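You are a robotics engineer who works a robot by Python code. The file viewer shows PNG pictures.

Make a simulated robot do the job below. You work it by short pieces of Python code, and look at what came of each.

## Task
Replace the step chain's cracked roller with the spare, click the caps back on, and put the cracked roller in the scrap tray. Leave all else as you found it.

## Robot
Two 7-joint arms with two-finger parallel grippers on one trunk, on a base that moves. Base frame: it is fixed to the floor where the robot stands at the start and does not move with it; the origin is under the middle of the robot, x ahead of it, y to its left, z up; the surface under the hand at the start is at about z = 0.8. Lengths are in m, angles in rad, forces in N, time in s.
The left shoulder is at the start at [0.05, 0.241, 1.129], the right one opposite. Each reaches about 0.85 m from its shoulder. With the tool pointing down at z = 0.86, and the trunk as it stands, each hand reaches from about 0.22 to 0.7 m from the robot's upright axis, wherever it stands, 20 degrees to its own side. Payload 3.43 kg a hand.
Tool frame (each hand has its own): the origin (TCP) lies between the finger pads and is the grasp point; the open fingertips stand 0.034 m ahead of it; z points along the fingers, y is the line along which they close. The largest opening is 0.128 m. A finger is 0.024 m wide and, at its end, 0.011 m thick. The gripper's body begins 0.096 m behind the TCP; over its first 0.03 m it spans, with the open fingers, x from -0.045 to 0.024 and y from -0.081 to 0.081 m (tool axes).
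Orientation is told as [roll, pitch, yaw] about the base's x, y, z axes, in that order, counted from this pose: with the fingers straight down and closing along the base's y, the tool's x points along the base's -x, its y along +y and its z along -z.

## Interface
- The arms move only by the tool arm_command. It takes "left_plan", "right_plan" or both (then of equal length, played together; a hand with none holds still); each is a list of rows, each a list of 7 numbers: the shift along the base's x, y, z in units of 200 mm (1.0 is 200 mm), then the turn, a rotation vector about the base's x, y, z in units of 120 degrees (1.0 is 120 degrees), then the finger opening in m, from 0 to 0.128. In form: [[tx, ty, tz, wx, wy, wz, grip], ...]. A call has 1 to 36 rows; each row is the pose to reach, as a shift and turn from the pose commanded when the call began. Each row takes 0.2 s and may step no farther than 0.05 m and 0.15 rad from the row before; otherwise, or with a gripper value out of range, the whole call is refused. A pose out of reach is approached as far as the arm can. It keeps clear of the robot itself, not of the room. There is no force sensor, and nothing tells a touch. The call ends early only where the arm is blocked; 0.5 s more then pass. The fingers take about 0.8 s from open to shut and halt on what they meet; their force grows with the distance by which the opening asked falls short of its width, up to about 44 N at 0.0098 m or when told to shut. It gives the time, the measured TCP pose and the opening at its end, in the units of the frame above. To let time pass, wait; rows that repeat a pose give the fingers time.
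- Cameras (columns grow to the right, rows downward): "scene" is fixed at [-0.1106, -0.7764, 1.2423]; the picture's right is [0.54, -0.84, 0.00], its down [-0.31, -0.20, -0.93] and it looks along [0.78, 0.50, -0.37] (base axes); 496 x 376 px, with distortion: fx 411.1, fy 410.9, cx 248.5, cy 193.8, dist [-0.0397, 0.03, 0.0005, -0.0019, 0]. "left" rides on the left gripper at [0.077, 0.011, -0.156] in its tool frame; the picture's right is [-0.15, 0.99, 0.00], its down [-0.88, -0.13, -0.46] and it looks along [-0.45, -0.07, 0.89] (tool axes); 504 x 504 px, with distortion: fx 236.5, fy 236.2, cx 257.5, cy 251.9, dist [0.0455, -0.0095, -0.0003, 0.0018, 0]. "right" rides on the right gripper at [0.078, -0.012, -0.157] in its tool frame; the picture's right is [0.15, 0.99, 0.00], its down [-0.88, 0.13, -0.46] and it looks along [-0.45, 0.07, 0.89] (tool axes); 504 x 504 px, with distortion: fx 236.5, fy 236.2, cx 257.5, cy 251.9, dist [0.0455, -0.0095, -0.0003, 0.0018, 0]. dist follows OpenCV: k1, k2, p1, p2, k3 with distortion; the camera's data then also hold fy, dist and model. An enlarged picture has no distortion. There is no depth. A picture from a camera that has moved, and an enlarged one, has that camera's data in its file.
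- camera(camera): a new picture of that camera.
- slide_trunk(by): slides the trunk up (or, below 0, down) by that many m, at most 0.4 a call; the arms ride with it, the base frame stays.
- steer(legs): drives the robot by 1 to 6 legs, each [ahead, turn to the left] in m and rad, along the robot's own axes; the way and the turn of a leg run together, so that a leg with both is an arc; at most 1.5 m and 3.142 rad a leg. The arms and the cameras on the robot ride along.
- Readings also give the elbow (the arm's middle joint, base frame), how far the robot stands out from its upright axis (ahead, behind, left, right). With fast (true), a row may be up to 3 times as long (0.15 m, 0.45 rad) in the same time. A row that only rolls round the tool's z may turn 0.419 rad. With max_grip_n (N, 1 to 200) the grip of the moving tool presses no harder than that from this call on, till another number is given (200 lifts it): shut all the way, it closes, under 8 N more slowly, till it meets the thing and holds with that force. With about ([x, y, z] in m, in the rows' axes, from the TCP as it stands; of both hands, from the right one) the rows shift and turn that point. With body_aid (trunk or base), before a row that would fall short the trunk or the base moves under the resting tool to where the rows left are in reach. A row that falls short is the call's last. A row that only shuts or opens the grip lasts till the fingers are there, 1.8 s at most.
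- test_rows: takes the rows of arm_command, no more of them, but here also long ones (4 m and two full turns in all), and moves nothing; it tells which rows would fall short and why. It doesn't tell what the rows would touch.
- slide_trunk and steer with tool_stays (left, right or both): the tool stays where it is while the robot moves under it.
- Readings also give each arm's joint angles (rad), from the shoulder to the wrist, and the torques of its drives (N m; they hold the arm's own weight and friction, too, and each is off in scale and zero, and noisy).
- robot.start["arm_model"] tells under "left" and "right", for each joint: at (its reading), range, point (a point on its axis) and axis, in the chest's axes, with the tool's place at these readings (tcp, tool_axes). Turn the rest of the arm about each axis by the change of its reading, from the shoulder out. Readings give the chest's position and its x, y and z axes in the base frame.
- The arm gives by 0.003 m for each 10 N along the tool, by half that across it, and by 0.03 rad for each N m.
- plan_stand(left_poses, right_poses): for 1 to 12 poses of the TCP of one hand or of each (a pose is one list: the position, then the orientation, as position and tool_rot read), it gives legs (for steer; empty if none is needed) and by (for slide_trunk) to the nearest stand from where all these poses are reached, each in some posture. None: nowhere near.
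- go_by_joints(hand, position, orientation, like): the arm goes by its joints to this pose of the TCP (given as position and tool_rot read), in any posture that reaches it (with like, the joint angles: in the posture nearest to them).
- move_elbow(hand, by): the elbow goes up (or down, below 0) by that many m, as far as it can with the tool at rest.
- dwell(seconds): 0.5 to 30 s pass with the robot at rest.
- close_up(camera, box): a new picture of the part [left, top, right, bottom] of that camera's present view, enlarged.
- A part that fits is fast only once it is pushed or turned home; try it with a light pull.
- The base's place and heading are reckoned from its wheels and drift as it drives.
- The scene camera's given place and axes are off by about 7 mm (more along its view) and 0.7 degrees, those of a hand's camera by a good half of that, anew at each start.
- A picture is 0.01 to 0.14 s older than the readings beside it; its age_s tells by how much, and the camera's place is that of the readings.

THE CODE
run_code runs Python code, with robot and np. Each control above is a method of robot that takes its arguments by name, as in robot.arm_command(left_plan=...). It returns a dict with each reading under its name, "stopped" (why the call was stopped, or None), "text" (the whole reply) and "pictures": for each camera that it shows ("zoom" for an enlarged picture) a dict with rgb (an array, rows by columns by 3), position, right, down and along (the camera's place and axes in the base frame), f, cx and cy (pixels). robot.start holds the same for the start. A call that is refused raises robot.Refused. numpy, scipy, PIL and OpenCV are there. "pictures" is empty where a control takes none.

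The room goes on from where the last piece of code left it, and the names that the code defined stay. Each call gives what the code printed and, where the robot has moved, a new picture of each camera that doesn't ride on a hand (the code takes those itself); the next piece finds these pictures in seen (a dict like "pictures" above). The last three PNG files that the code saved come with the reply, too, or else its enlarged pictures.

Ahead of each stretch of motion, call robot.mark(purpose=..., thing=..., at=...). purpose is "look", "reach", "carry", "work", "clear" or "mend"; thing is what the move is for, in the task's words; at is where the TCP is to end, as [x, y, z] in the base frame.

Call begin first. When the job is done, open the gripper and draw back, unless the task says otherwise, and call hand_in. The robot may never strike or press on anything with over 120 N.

Request:
begin()

```text
The code runs in /workdir/runs/start0.
time_s: 0.0
left_position: [0.4328, 0.0868, 1.0473]
left_tool_rot: [0.0, 0.001, 0.0]
left_finger_gap: 0.128
left_joint angles: [1.904, 0.454, -1.504, 1.663, -1.248, 1.749, -1.892]
left_joint torques: [11.63, 0.0, 5.2, -2.47, 0.01, -0.12, 0.22]
left_elbow: [0.3196, 0.3569, 1.2239]
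right_position: [0.3882, -0.3284, 1.052]
right_tool_rot: [-0.001, 0.0, 0.0]
right_finger_gap: 0.1282
right_joint angles: [-0.382, 2.173, 0.604, 1.916, -1.002, 1.513, -2.517]
right_joint torques: [7.69, 6.31, 5.71, -2.73, 0.01, -0.02, 0.0]
right_elbow: [0.1325, -0.4895, 1.2957]
trunk travel left (down, up): [-0.3, 0.101]
robot x, y, heading: [-0.0001, -0.0029, -0.001]
stands out: [0.477, 0.28, 0.418, 0.564]
chest position: [-0.0002, -0.0007, 1.1306]
chest axes: [[1.0, 0.0, 0.0], [0.0, 1.0, 0.0], [0.0, 0.0, 1.0]]
at 0 s; pictures: scene
```

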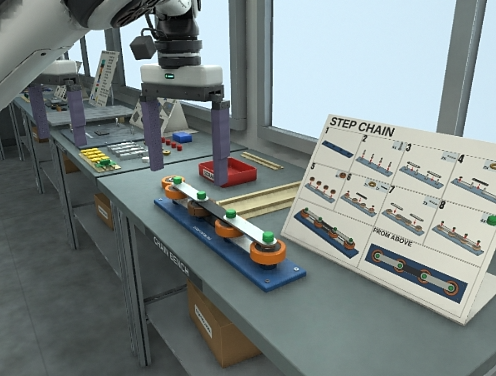

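```python
from PIL import Image
import json
def save(p,name,scale=1):
    im=Image.fromarray(np.asarray(p['rgb']).astype(np.uint8))
    if scale!=1: im=im.resize((int(im.width*scale),int(im.height*scale)),Image.LANCZOS)
    im.save(name)
def info(p):
    return {k:(np.round(v,4).tolist() if not isinstance(v,(str,type(None))) else v) for k,v in p.items() if k!='rgb'}
print(robot.start.keys())
r=robot.close_up(camera='scene',box=[280,105,496,330])
print(r['text']); print(r['pictures'].keys())
p=r['pictures']['zoom']; print(info(p), p['rgb'].shape); save(p,'board.png')
L0=robot.camera(camera='left')['pictures']['left']; save(L0,'left0.png',2); print(info(L0))
R0=robot.camera(camera='right')['pictures']['right']; save(R0,'right0.png',2); print(info(R0))
```

```text
dict_keys(['stopped', 'text', 'time_s', 'left_position', 'left_tool_rot', 'left_finger_gap', 'left_joint angles', 'left_joint torques', 'left_elbow', 'right_position', 'right_tool_rot', 'right_finger_gap', 'right_joint angles', 'right_joint torques', 'right_elbow', 'trunk travel left (down, up)', 'robot x, y, heading', 'stands out', 'chest position', 'chest axes', 'pictures', 'arm_model'])
1.64 times; it has an f, cx and cy of its own
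dict_keys(['zoom'])
{'position': [-0.1106, -0.7764, 1.2423], 'right': [0.5398, -0.8418, 0.0], 'down': [-0.3102, -0.1989, -0.9296], 'along': [0.7826, 0.5018, -0.3685], 'f': 675.4, 'cx': 67.0, 'cy': 148.1, 'age_s': 0.119} (375, 496, 3)
{'position': [0.3543, 0.0969, 1.2039], 'right': [0.1458, 0.9893, 0.0003], 'down': [0.8805, -0.13, 0.4559], 'along': [0.451, -0.0662, -0.89], 'f': 236.5, 'cx': 257.5, 'cy': 251.9, 'fy': 236.2, 'dist': [0.0455, -0.0095, -0.0003, 0.0018, 0.0], 'model': 'radial', 'age_s': 0.11}
{'position': [0.311, -0.3405, 1.2092], 'right': [-0.1444, 0.9895, 0.0005], 'down': [0.8806, 0.1283, 0.4561], 'along': [0.4513, 0.0664, -0.8899], 'f': 236.5, 'cx': 257.5, 'cy': 251.9, 'fy': 236.2, 'dist': [0.0455, -0.0095, -0.0003, 0.0018, 0.0], 'model': 'radial', 'age_s': 0.116}
at 0 s; pictures: board.png, left0.png, right0.png
```

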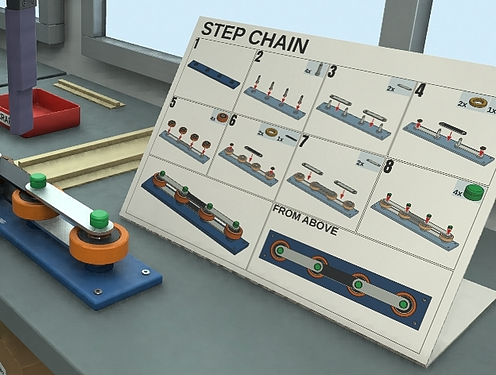

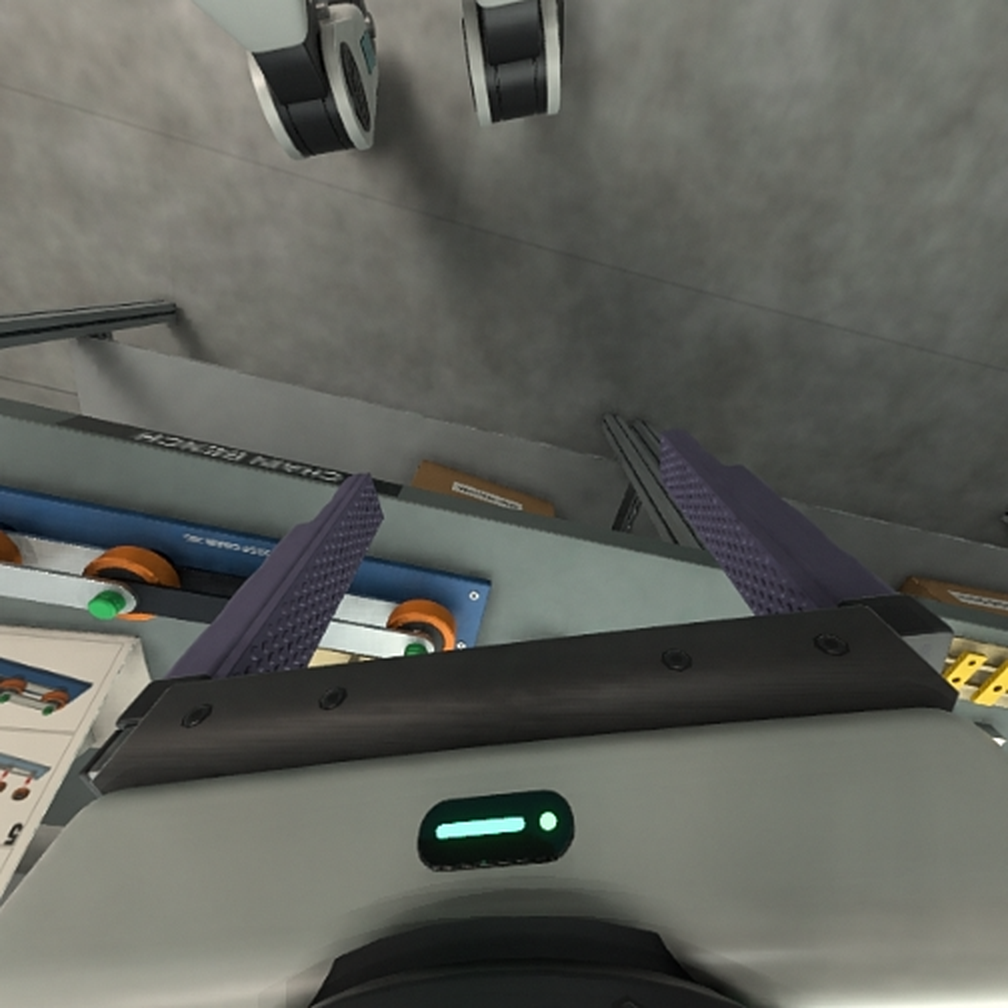

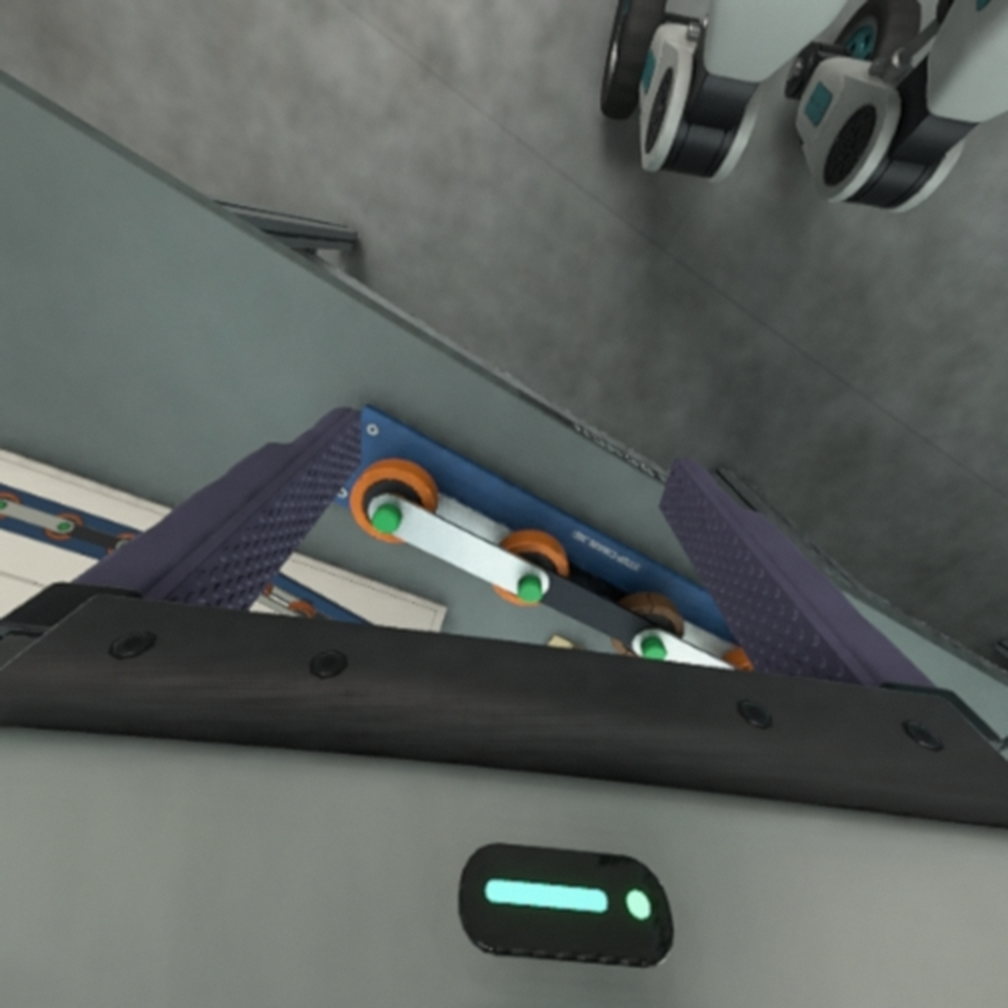

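```python
def zoom(cam,box,name=None,scale=2):
    p=robot.close_up(camera=cam,box=box)['pictures']['zoom']
    if name: save(p,name,scale)
    return p
Zc=zoom('scene',[145,160,315,295],'chain.png')
Zb1=zoom('scene',[305,120,405,215],'b1.png')
Zb2=zoom('scene',[390,135,496,250],'b2.png')
```

```text
at 0 s; pictures: chain.png, b1.png, b2.png
```

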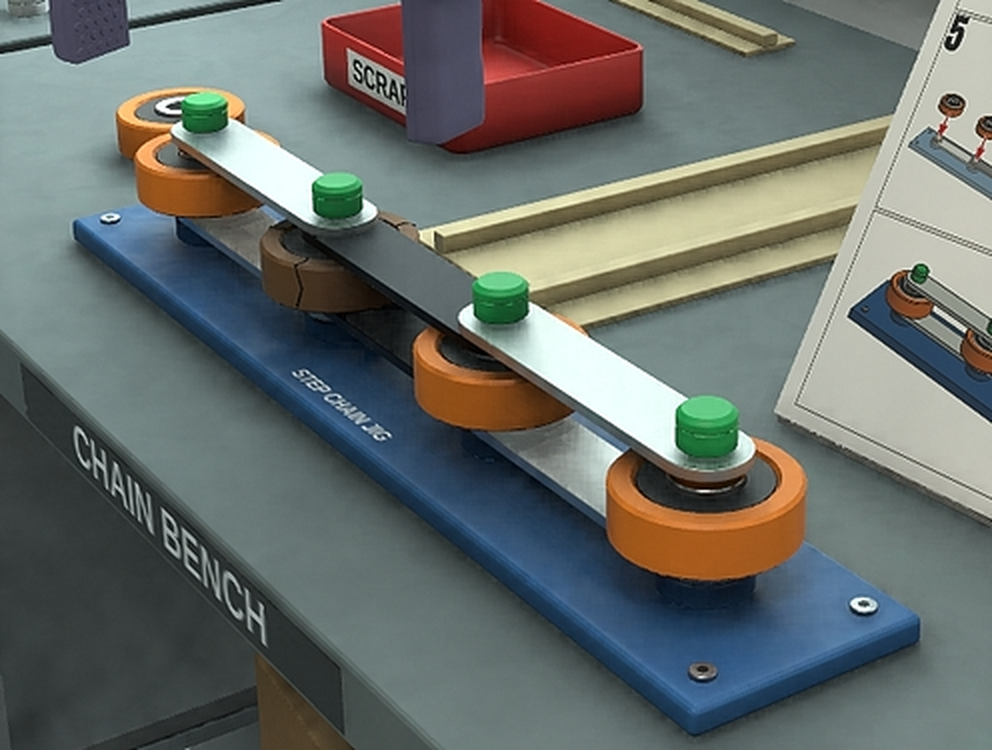

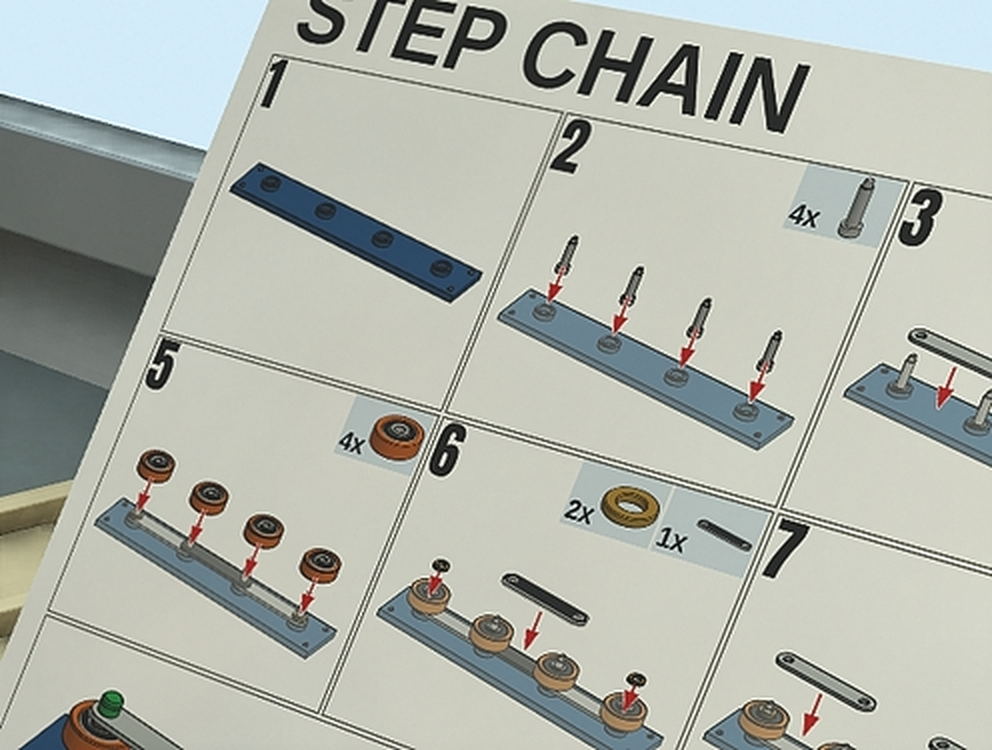

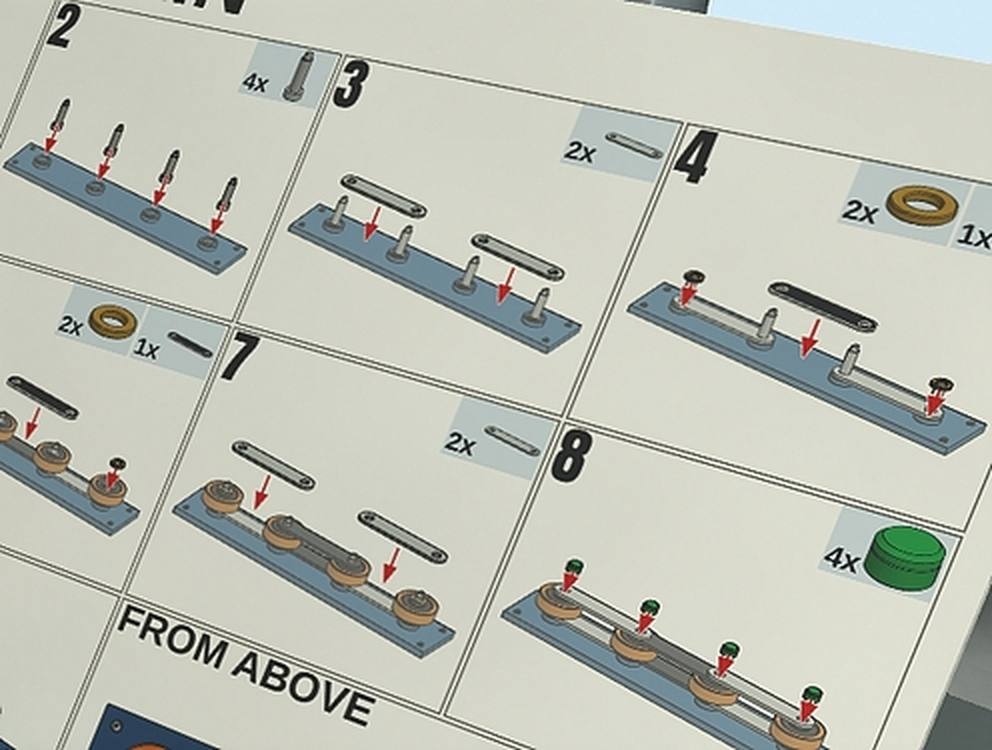

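```python
Z1=zoom('scene',[155,165,238,228],'z1.png')
Z2=zoom('scene',[210,200,293,270],'z2.png')
Z3=zoom('scene',[140,130,310,230],'z3.png')
for z in (Z1,Z2,Z3): print(info(z), z['rgb'].shape)
```

```text
{'position': [-0.1106, -0.7764, 1.2423], 'right': [0.5398, -0.8418, 0.0], 'down': [-0.3102, -0.1989, -0.9296], 'along': [0.7826, 0.5018, -0.3685], 'f': 2444.5, 'cx': 557.2, 'cy': 171.6, 'age_s': 0.119} (375, 496, 3)
{'position': [-0.1106, -0.7764, 1.2423], 'right': [0.5398, -0.8418, 0.0], 'down': [-0.3102, -0.1989, -0.9296], 'along': [0.7826, 0.5018, -0.3685], 'f': 2196.8, 'cx': 231.6, 'cy': -33.2, 'age_s': 0.119} (375, 496, 3)
{'position': [-0.1106, -0.7764, 1.2423], 'right': [0.5398, -0.8418, 0.0], 'down': [-0.3102, -0.1989, -0.9296], 'along': [0.7826, 0.5018, -0.3685], 'f': 1196.8, 'cx': 316.3, 'cy': 227.9, 'age_s': 0.119} (375, 496, 3)
at 0 s; pictures: z1.png, z2.png, z3.png
```

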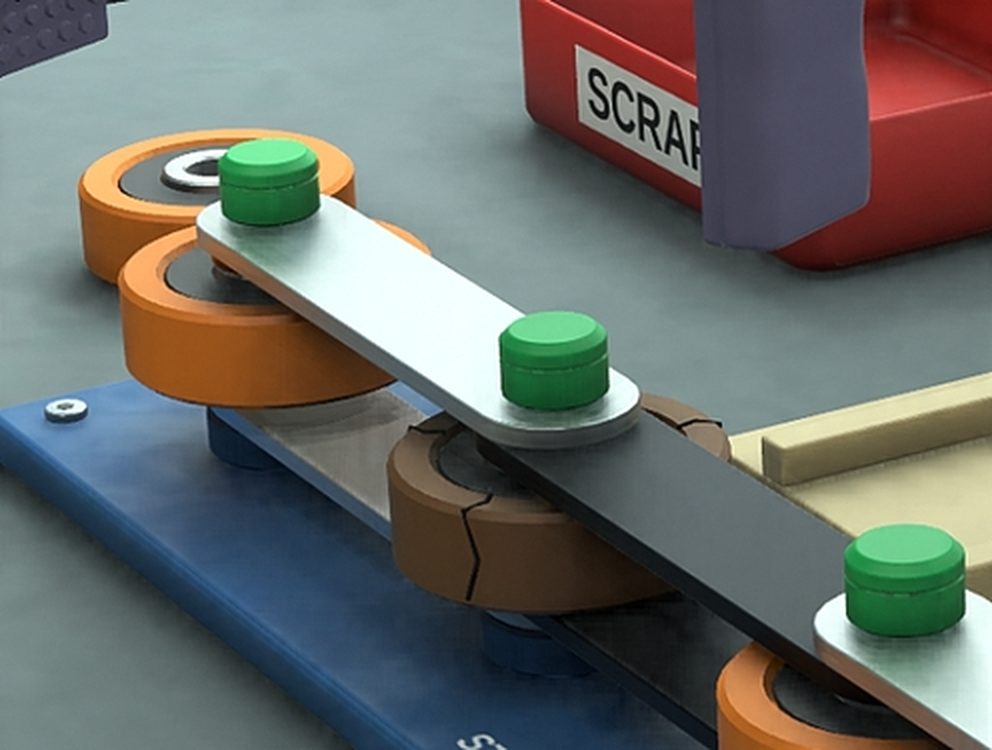

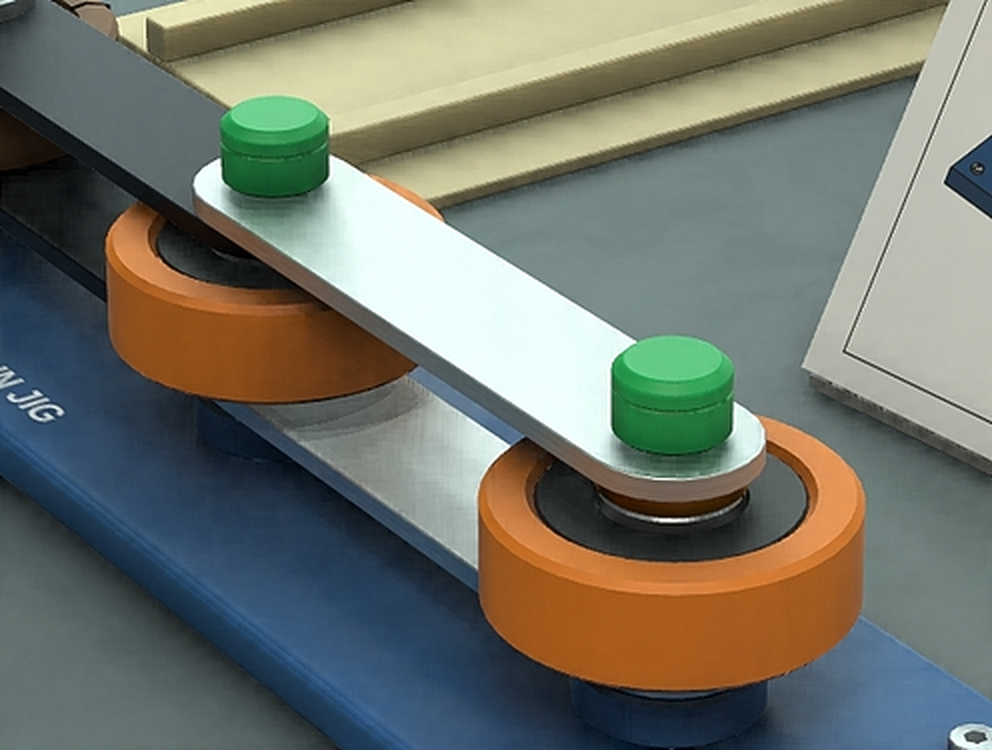

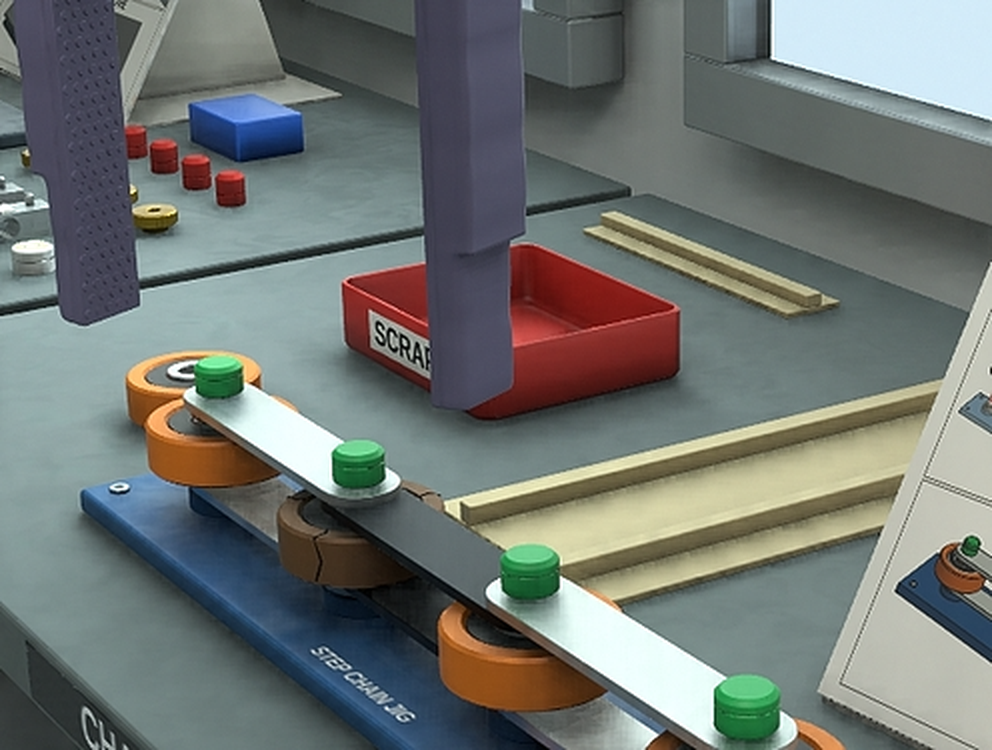

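```python
ZR=zoom('right',[165,195,395,350],'zr.png')
ZL=zoom('left',[0,225,260,350],'zl.png')
ZL2=zoom('left',[150,265,260,345],'zl2.png')
for z in (ZR,ZL,ZL2): print(info(z), z['rgb'].shape)
print(json.dumps(robot.start['arm_model'],default=lambda x:np.asarray(x).tolist()))
```

```text
{'position': [0.311, -0.3405, 1.2092], 'right': [-0.1444, 0.9895, 0.0005], 'down': [0.8806, 0.1283, 0.4561], 'along': [0.4513, 0.0664, -0.8899], 'f': 524.6, 'cx': 204.1, 'cy': 206.8, 'age_s': 0.116} (504, 504, 3)
{'position': [0.3543, 0.0969, 1.2039], 'right': [0.1458, 0.9893, 0.0003], 'down': [0.8805, -0.13, 0.4559], 'along': [0.451, -0.0662, -0.89], 'f': 473.6, 'cx': 498.8, 'cy': 181.2, 'age_s': 0.11} (504, 504, 3)
{'position': [0.3543, 0.0969, 1.2039], 'right': [0.1458, 0.9893, 0.0003], 'down': [0.8805, -0.13, 0.4559], 'along': [0.451, -0.0662, -0.89], 'f': 1090.1, 'cx': 492.3, 'cy': 8.4, 'age_s': 0.11} (504, 504, 3)
{"left": {"at": [1.90485, 0.45379, -1.50517, 1.66347, -1.24808, 1.74865, -1.89141], "range": [[-1.15192, 2.96706], [-0.40143, 2.56563], [-2.56563, 2.56563], [0.03491, 2.51327], [-2.86234, 2.86234], [-2.00713, 2.00713], [-3.00197, 3.00197]], "point": [[0.05, 0.1768, 0.0], [0.05, 0.2412, 0.0], [0.129, 0.2819, 0.0274], [0.321, 0.3591, 0.0955], [0.3686, 0.2766, 0.1187], [0.4321, 0.0861, 0.1549], [0.4322, 0.0861, 0.0999]], "axis": [[0.0, -1.0, 0.0], [-0.3279, 0.0, 0.9447], [-0.8491, -0.4384, -0.2947], [0.3544, -0.0589, -0.9333], [-0.3115, 0.9336, -0.1772], [0.9486, 0.3166, 0.0003], [-0.0004, 0.0002, 1.0]], "slides": [false, false, false, false, false, false, false], "tcp": [0.4322, 0.0861, -0.0811], "tool_axes": [[-1.0, -0.0014, -0.0004], [-0.0014, 1.0, -0.0002], [0.0004, -0.0002, -1.0]]}, "right": {"at": [-0.38188, 2.17381, 0.60476, 1.91672, -1.00164, 1.5125, -2.51729], "range":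 [[-1.15192, 2.96706], [-0.40143, 2.56563], [-2.56563, 2.56563], [0.03491, 2.51327], [-2.86234, 2.86234], [-2.00713, 2.00713], [-3.00197, 3.00197]], "point": [[0.05, -0.1767, 0.0], [0.05, -0.2411, 0.0], [0.0697, -0.3177, 0.0489], [0.1343, -0.49, 0.1657], [0.2224, -0.4474, 0.1709], [0.3878, -0.3286, 0.159], [0.3879, -0.3286, 0.104]], "axis": [[0.0, -1.0, 0.0], [-0.9279, 0.0, 0.3727], [0.2114, -0.8237, 0.5262], [-0.275, 0.4665, 0.8407], [0.8107, 0.5825, -0.058], [-0.5835, 0.8121, -0.0005], [0.0005, -0.0002, -1.0]], "slides": [false, false, false, false, false, false, false], "tcp": [0.388, -0.3286, -0.077], "tool_axes": [[-1.0, 0.0012, -0.0005], [0.0012, 1.0, -0.0002], [0.0005, -0.0002, -1.0]]}}
at 0 s; pictures: zr.png, zl.png, zl2.png
```

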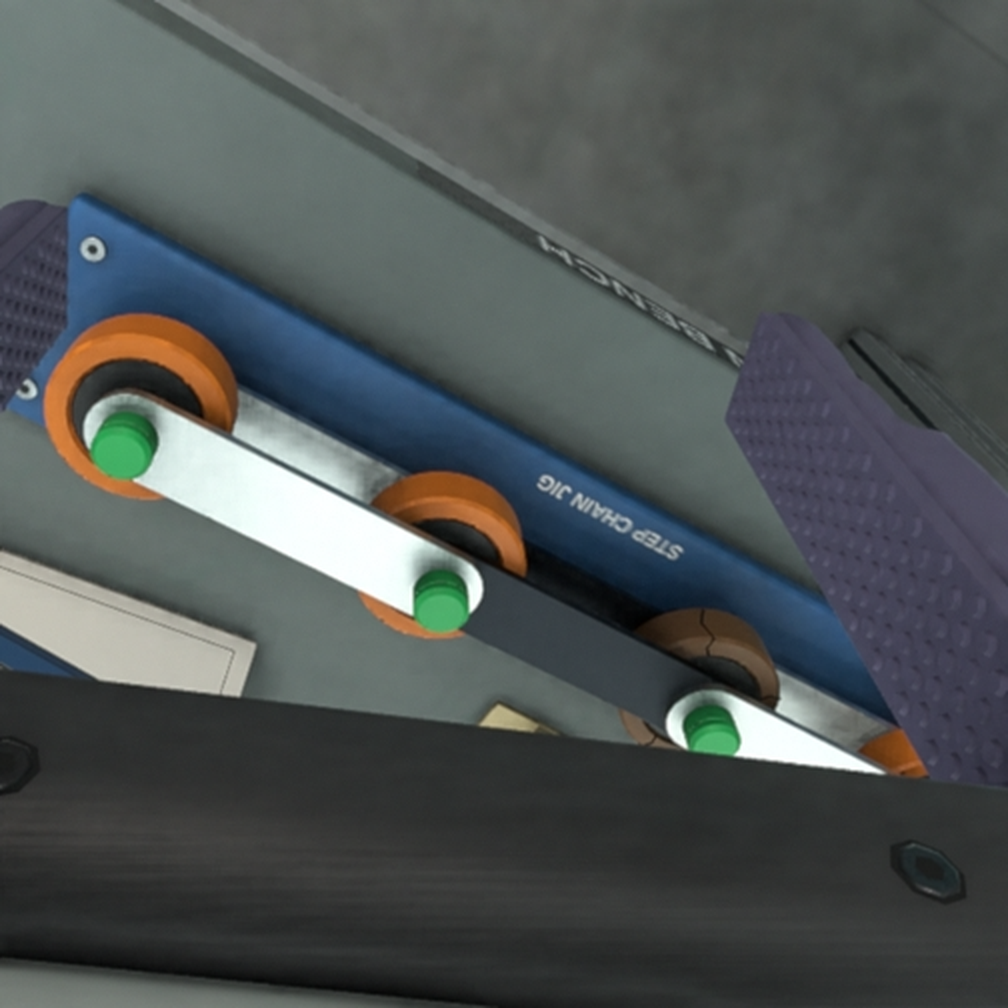

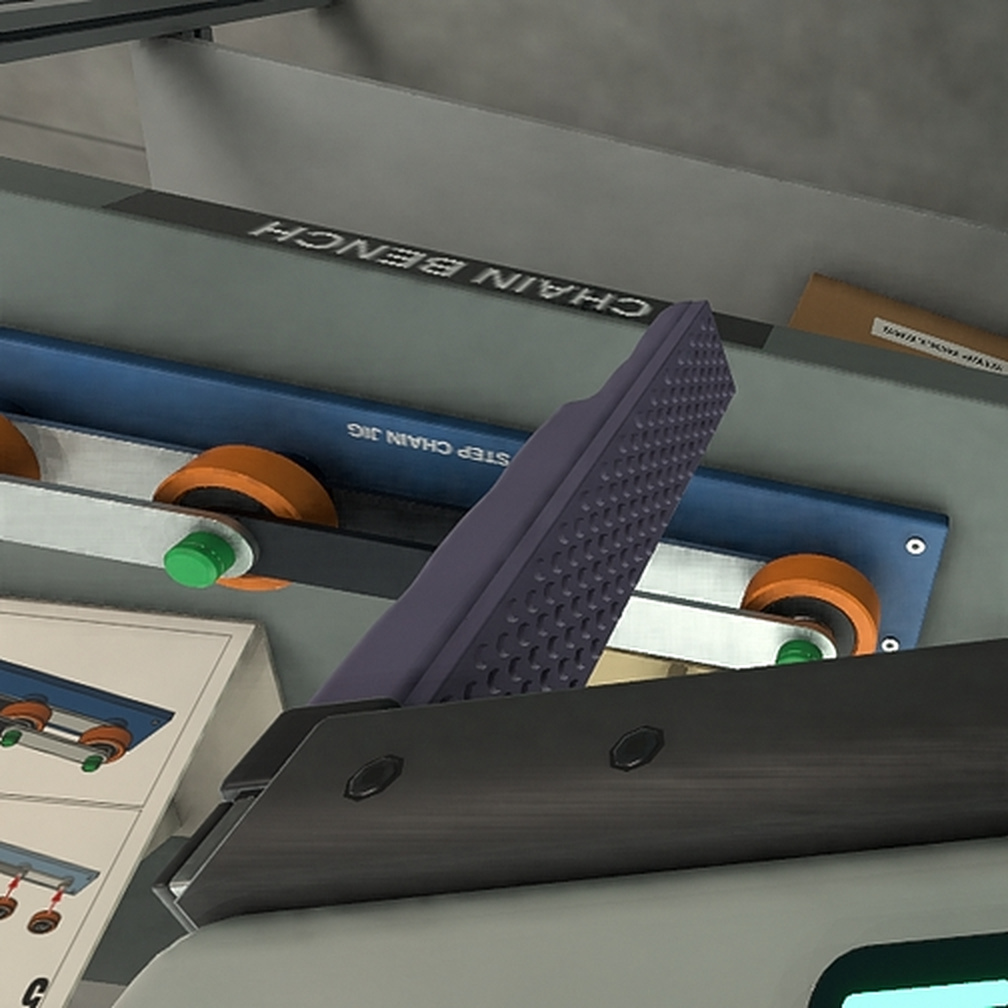

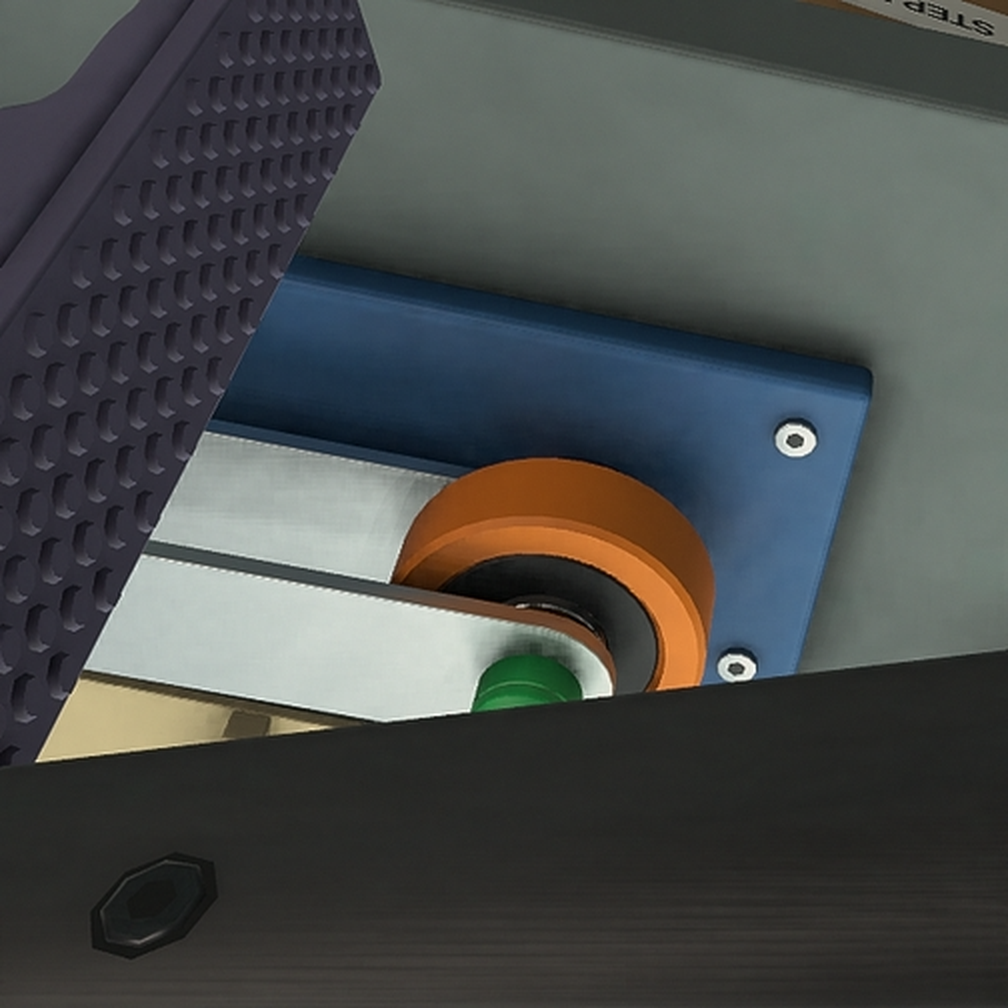

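```python
import cv2
def ray(p,u,v,s=2):
    u=(u+0.5)/s-0.5; v=(v+0.5)/s-0.5
    fy=p.get('fy',p['f'])
    if p.get('dist') is not None:
        K=np.array([[p['f'],0,p['cx']],[0,fy,p['cy']],[0,0,1.]])
        x,y=cv2.undistortPoints(np.array([[[u,v]]],float),K,np.array(p['dist'],float))[0,0]
    else:
        x=(u-p['cx'])/p['f']; y=(v-p['cy'])/fy
    d=np.array(p['right'])*x+np.array(p['down'])*y+np.array(p['along'])
    return np.array(p['position'],float),d/np.linalg.norm(d)
def tri(*rs):
    A=np.zeros((3,3));b=np.zeros(3)
    for o,d in rs:
        M=np.eye(3)-np.outer(d,d);A+=M;b+=M@o
    X=np.linalg.solve(A,b)
    return X,[float(np.round(np.linalg.norm(np.cross(X-o,d))*1000,1)) for o,d in rs]
def onz(r,z):
    o,d=r; return o+d*(z-o[2])/d[2]
def proj(p,X,s=2):
    X=np.atleast_2d(X)-np.array(p['position'])
    c=np.stack([X@np.array(p['right']),X@np.array(p['down']),X@np.array(p['along'])],1)
    x=c[:,0]/c[:,2];y=c[:,1]/c[:,2]
    if p.get('dist') is not None:
        k1,k2,p1,p2,k3=p['dist'];r2=x*x+y*y;k=1+k1*r2+k2*r2**2+k3*r2**3
        x,y=x*k+2*p1*x*y+p2*(r2+2*x*x),y*k+p1*(r2+2*y*y)+2*p2*x*y
    u=p['f']*x+p['cx'];v=p.get('fy',p['f'])*y+p['cy']
    return np.stack([(u+0.5)*s-0.5,(v+0.5)*s-0.5],1)
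np.set_printoptions(precision=4,suppress=True)
print('cap4',tri(ray(Z2,672,361),ray(ZR,122,452)))
print('cap3',tri(ray(Z2,274,115),ray(ZR,441,608)),tri(ray(ZL,191,567),ray(ZR,441,608)),tri(ray(ZL,191,567),ray(Z2,274,115)))
print('cap2',tri(ray(Z1,554,329),ray(ZR,713,738)))
print('screw far front',tri(ray(Z1,66,407),ray(ZL2,795,440)))
print('screw near front',tri(ray(Zc,703,670),ray(ZR,92,249)))
print('screw near back',tri(ray(Zc,863,604),ray(ZR,25,389)))
```

```text
cap4 (array([ 0.5147, -0.4189,  0.8718]), [2.0, 2.0])
cap3 (array([ 0.5699, -0.2909,  0.8698]), [2.2, 2.2]) (array([ 0.5662, -0.2905,  0.8752]), [2.0, 2.0]) (array([ 0.5695, -0.2942,  0.8726]), [0.8, 0.8])
cap2 (array([ 0.624 , -0.1631,  0.8682]), [2.9, 2.9])
screw far front (array([0.6567, 0.0089, 0.8034]), [1.6, 1.6])
screw near front (array([ 0.4631, -0.4486,  0.8032]), [2.1, 2.1])
screw near back (array([ 0.5301, -0.4762,  0.8034]), [1.7, 1.7])
at 0 s; pictures: none, as the robot has not moved
```

```python
S0=robot.start['pictures']['scene']
# jig corner bottom (table) vs top
print('jig near-front corner top',tri(ray(Zc,693,712),ray(ZR,80,197)))
c=onz(ray(Zc,693,712),0.802);print(c)
o,d=ray(Zc,693,735); t=np.dot(c[:2]-o[:2],d[:2])/np.dot(d[:2],d[:2]); print('corner bottom',o+t*d)
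zt=0.792
P4=np.array([0.5147,-0.4189]);U=np.array([0.392,0.92]);U/=np.linalg.norm(U);N=np.array([U[1],-U[0]])
def un(X): 
    X=np.asarray(X); return np.array([(X[:2]-P4)@U,(X[:2]-P4)@N])
def rep(n,X): print(n,X,'u,n',un(X))
rep('cap1',onz(ray(Z1,269,155),0.869))
rep('cap2',onz(ray(Z1,554,329),0.869))
rep('cap3',onz(ray(Z1,905,543),0.869))
rep('cap4',onz(ray(Z2,672,361),0.869))
rep('spare top',onz(ray(Z1,217,168),zt+0.026))
for n,(u,v) in dict(tray_near=(487,418),tray_left=(346,342),tray_right=(679,374),rail2a=(584,230),rail2b=(785,317),rail2c=(838,303),rest_a=(445,503),rest_b=(620,603),board=(822,700),benchcorner=(640,194),benchleft=(0,316)).items():
    rep(n,onz(ray(Z3,u,v),zt))
for n,(u,v) in dict(board_l=(279,236),board_r=(464,325),benchfl=(97,180),benchf=(300,372)).items():
    rep(n,onz(ray(S0,u,v,1),zt))
Z4=zoom('scene',[230,135,313,225],'z4.png')
Z5=zoom('scene',[60,120,200,225],'z5.png')
```

```text
jig near-front corner top (array([ 0.4441, -0.4551,  0.7993]), [2.8, 2.8])
[ 0.444 -0.458  0.802]
corner bottom [ 0.4441 -0.4581  0.7929]
cap1 [ 0.6763 -0.0412  0.869 ] u,n [0.4109 0.0006]
cap2 [ 0.626 -0.165  0.869] u,n [0.2772 0.0029]
cap3 [ 0.5754 -0.2897  0.869 ] u,n [0.1426 0.0052]
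cap4 [ 0.5224 -0.4163  0.869 ] u,n [0.0054 0.0061]
spare top [0.7689 0.0638 0.818 ] u,n [0.5437 0.0447]
tray_near [ 0.8503 -0.0679  0.792 ] u,n [0.4544 0.1712]
tray_left [0.9073 0.0743 0.792 ] u,n [0.6076 0.1679]
tray_right [ 0.9647 -0.1174  0.792 ] u,n [0.4537 0.2958]
rail2a [1.1745 0.0867 0.792 ] u,n [0.7238 0.4088]
rail2b [ 1.0852 -0.1176  0.792 ] u,n [0.5008 0.4067]
rail2c [ 1.1263 -0.1315  0.792 ] u,n [0.5041 0.45  ]
rest_a [ 0.7444 -0.1194  0.792 ] u,n [0.3655 0.0939]
rest_b [ 0.6944 -0.2533  0.792 ] u,n [0.2228 0.1004]
board [ 0.661  -0.3728  0.792 ] u,n [0.0998 0.1165]
benchcorner [1.2711 0.1038 0.792 ] u,n [0.7774 0.491 ]
benchleft [0.833  0.2792 0.792 ] u,n [0.767  0.0192]
board_l [ 0.6568 -0.37    0.792 ] u,n [0.1007 0.1115]
board_r [ 0.5419 -0.7831  0.792 ] u,n [-0.3244  0.1678]
benchfl [0.6823 0.3184 0.792 ] u,n [ 0.744  -0.1348]
benchf [ 0.3054 -0.5971  0.792 ] u,n [-0.2459 -0.1227]
at 0 s; pictures: z4.png, z5.png
```

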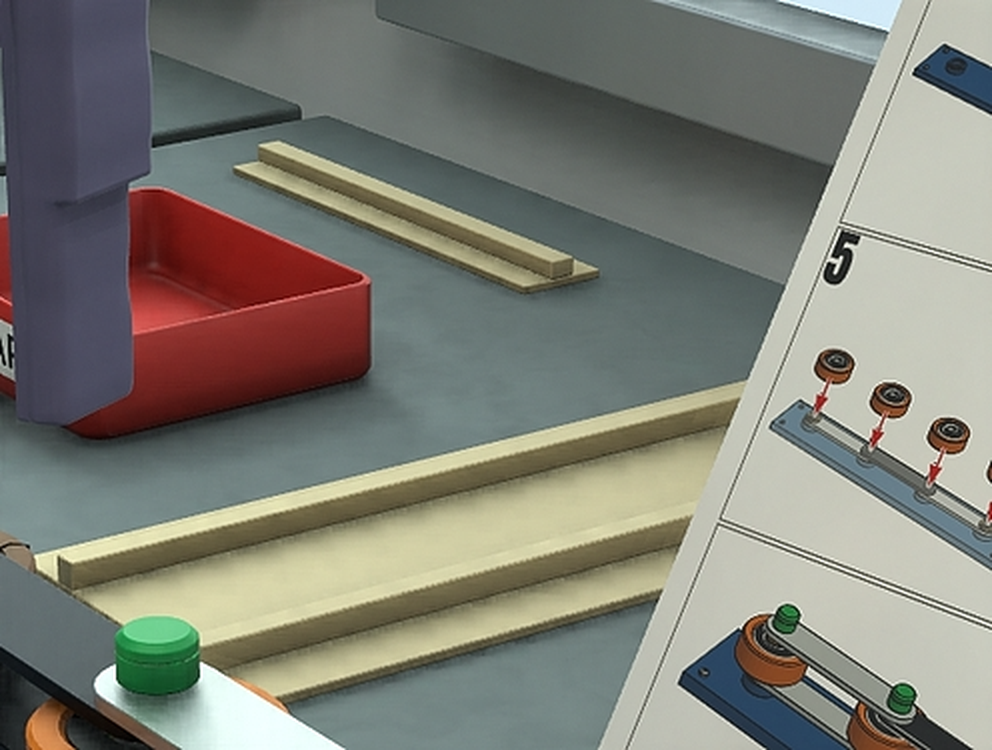

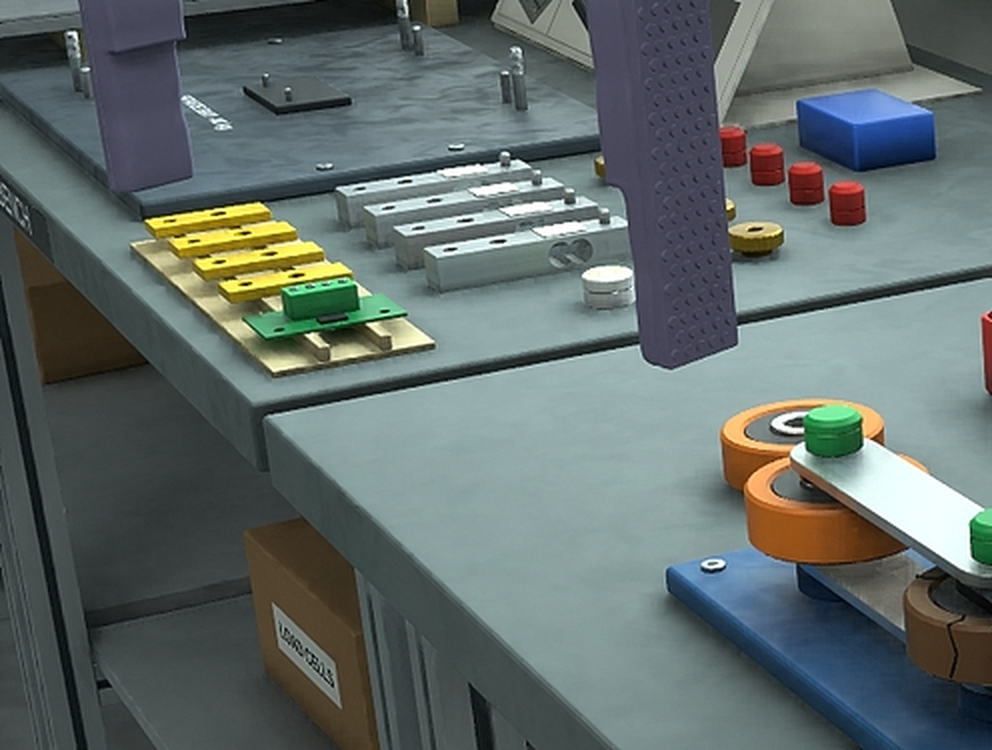

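```python
from scipy.spatial.transform import Rotation as Rot
from scipy.optimize import least_squares
AM=robot.start['arm_model']
def fk(hand,q):
    m=AM[hand];R=np.eye(3);t=np.zeros(3);pts=[]
    for i in range(7):
        p=np.array(m['point'][i]);a=np.array(m['axis'][i]);a=a/np.linalg.norm(a)
        pts.append(R@p+t)
        Ri=Rot.from_rotvec(a*(q[i]-m['at'][i])).as_matrix()
        t=t+R@(p-Ri@p);R=R@Ri
    return R@np.array(m['tcp'])+t, R@np.array(m['tool_axes']).T, np.array(pts)
for h in ('left','right'):
    q=np.array(AM[h]['at']); 
    for q4 in (0.035,0.3,0.5,0.8):
        q[3]=q4;p=fk(h,q)[2];print(h,q4,np.linalg.norm(p[5]-p[1]))
print('wheel fronts L',tri(ray(L0,325,155),ray(R0,680,178)),tri(ray(L0,520,122),ray(R0,880,208)))
for uv in [(325,155),(520,122)]: print(onz(ray(L0,*uv),0.05))
for uv in [(680,178),(880,208),(620,115)]: print(onz(ray(R0,*uv),0.05))
yaw0=-np.arctan2(U[0],U[1]);print(yaw0)
def W(u,n,z): return np.array([*(P4+u*U+n*N),z])
rp=[[*W(u,n,z),0,0,yaw0-np.pi/2] for u,n,z in [(0,0,0.89),(0.417,0,0.89),(0.417,0,0.95),(0.295,0.19,0.84),(0.295,0.19,0.95),(0.1,-0.085,0.83)]]
lp=[[*W(u,n,z),0,0,yaw0] for u,n,z in [(0.278,0,0.86),(0.278,0,0.95),(0.54,0.045,0.84),(0.53,0.225,0.84),(0.53,0.225,0.92)]]
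r=robot.plan_stand(left_poses=lp,right_poses=rp);print(r['text'])
z=zoom('right',[270,0,504,130],'base.png')
```

```text
left 0.035 0.6105432950481088
left 0.3 0.6090737004810488
left 0.5 0.6008879374852927
left 0.8 0.5773972406568257
right 0.035 0.6105574354953855
right 0.3 0.6090826076031486
right 0.5 0.6008928467657557
right 0.8 0.5773961764224628
wheel fronts L (array([ 0.1928, -0.1348,  0.424 ]), [7.1, 7.1]) (array([0.1994, 0.1241, 0.4574]), [9.8, 9.8])
[ 0.1259 -0.246   0.05  ]
[0.1302 0.138  0.05  ]
[ 0.1259 -0.0356  0.05  ]
[0.1237 0.3784 0.05  ]
[ 0.0476 -0.1789  0.05  ]
-0.4027909490396482
legs: [[0.0, 0.38], [0.4039, 0.0], [0.0, -0.904]]
by: 0.0
at 0 s; pictures: scene, base.png
```

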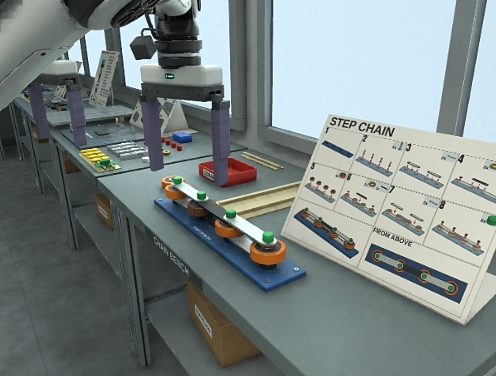

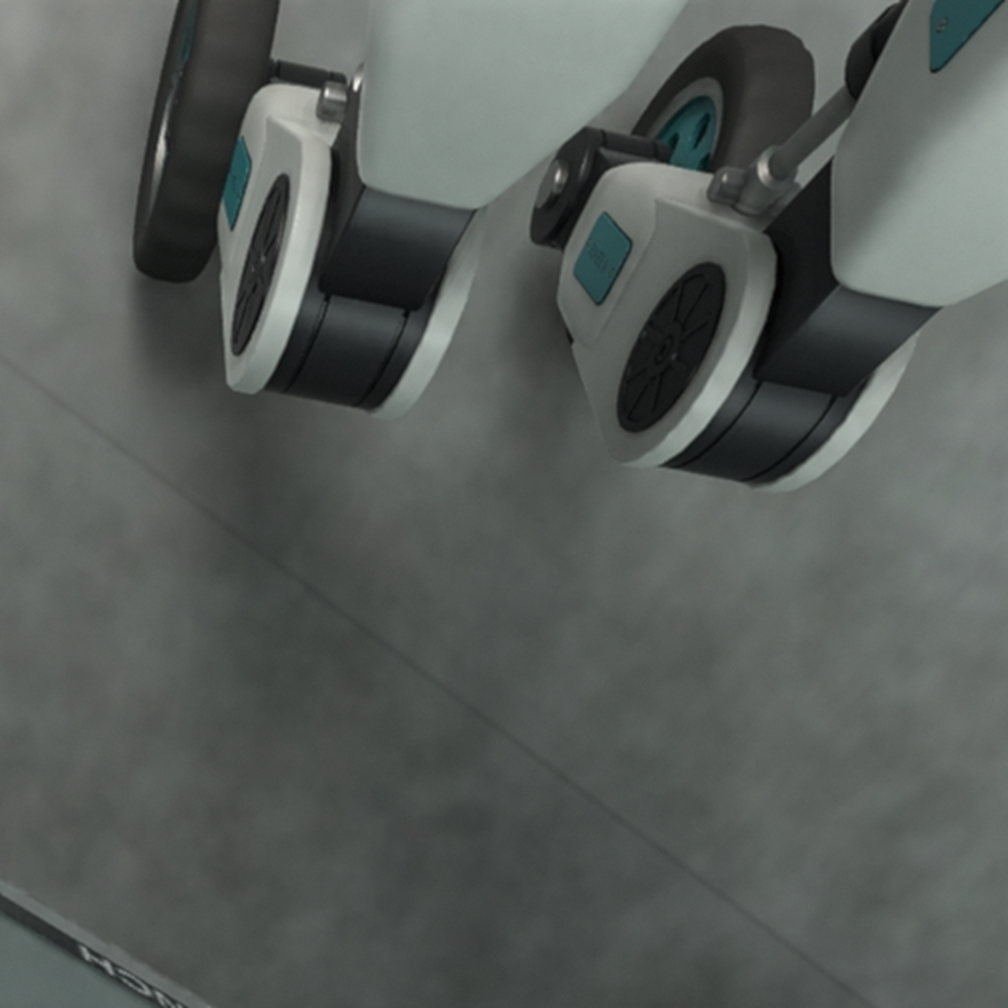

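```python
robot.mark(purpose='reach',thing='step chain',at=[0.685,-0.141,1.047])
r=robot.steer(legs=[[0.26,-0.403]])
print(r['text'])
L1=robot.camera(camera='left')['pictures']['left']; save(L1,'left1.png',2)
R1=robot.camera(camera='right')['pictures']['right']; save(R1,'right1.png',2)
```

```text
time_s: 2.5
left_position: [0.6812, -0.1427, 1.0465]
left_tool_rot: [0.001, 0.001, -0.41]
left_finger_gap: 0.128
left_joint angles: [1.904, 0.454, -1.504, 1.663, -1.248, 1.749, -1.892]
left_joint torques: [11.62, -1.05, 5.54, -2.93, -0.03, -0.14, 0.18]
left_elbow: [0.6896, 0.1529, 1.2256]
right_position: [0.475, -0.5056, 1.0517]
right_tool_rot: [0.0, 0.0, -0.412]
right_finger_gap: 0.1282
right_joint angles: [-0.38, 2.173, 0.604, 1.916, -1.002, 1.513, -2.519]
right_joint torques: [7.76, 6.74, 5.77, -2.77, 0.0, -0.02, -0.01]
right_elbow: [0.1752, -0.5532, 1.2924]
trunk travel left (down, up): [-0.3, 0.101]
robot x, y, heading: [0.2488, -0.0459, -0.415]
stands out: [0.477, 0.28, 0.419, 0.565]
chest position: [0.2498, -0.0495, 1.1291]
chest axes: [[0.9165, -0.4, -0.0001], [0.4, 0.9165, 0.0001], [0.0001, -0.0001, 1.0]]
at 2 s; pictures: scene, left1.png, right1.png
```

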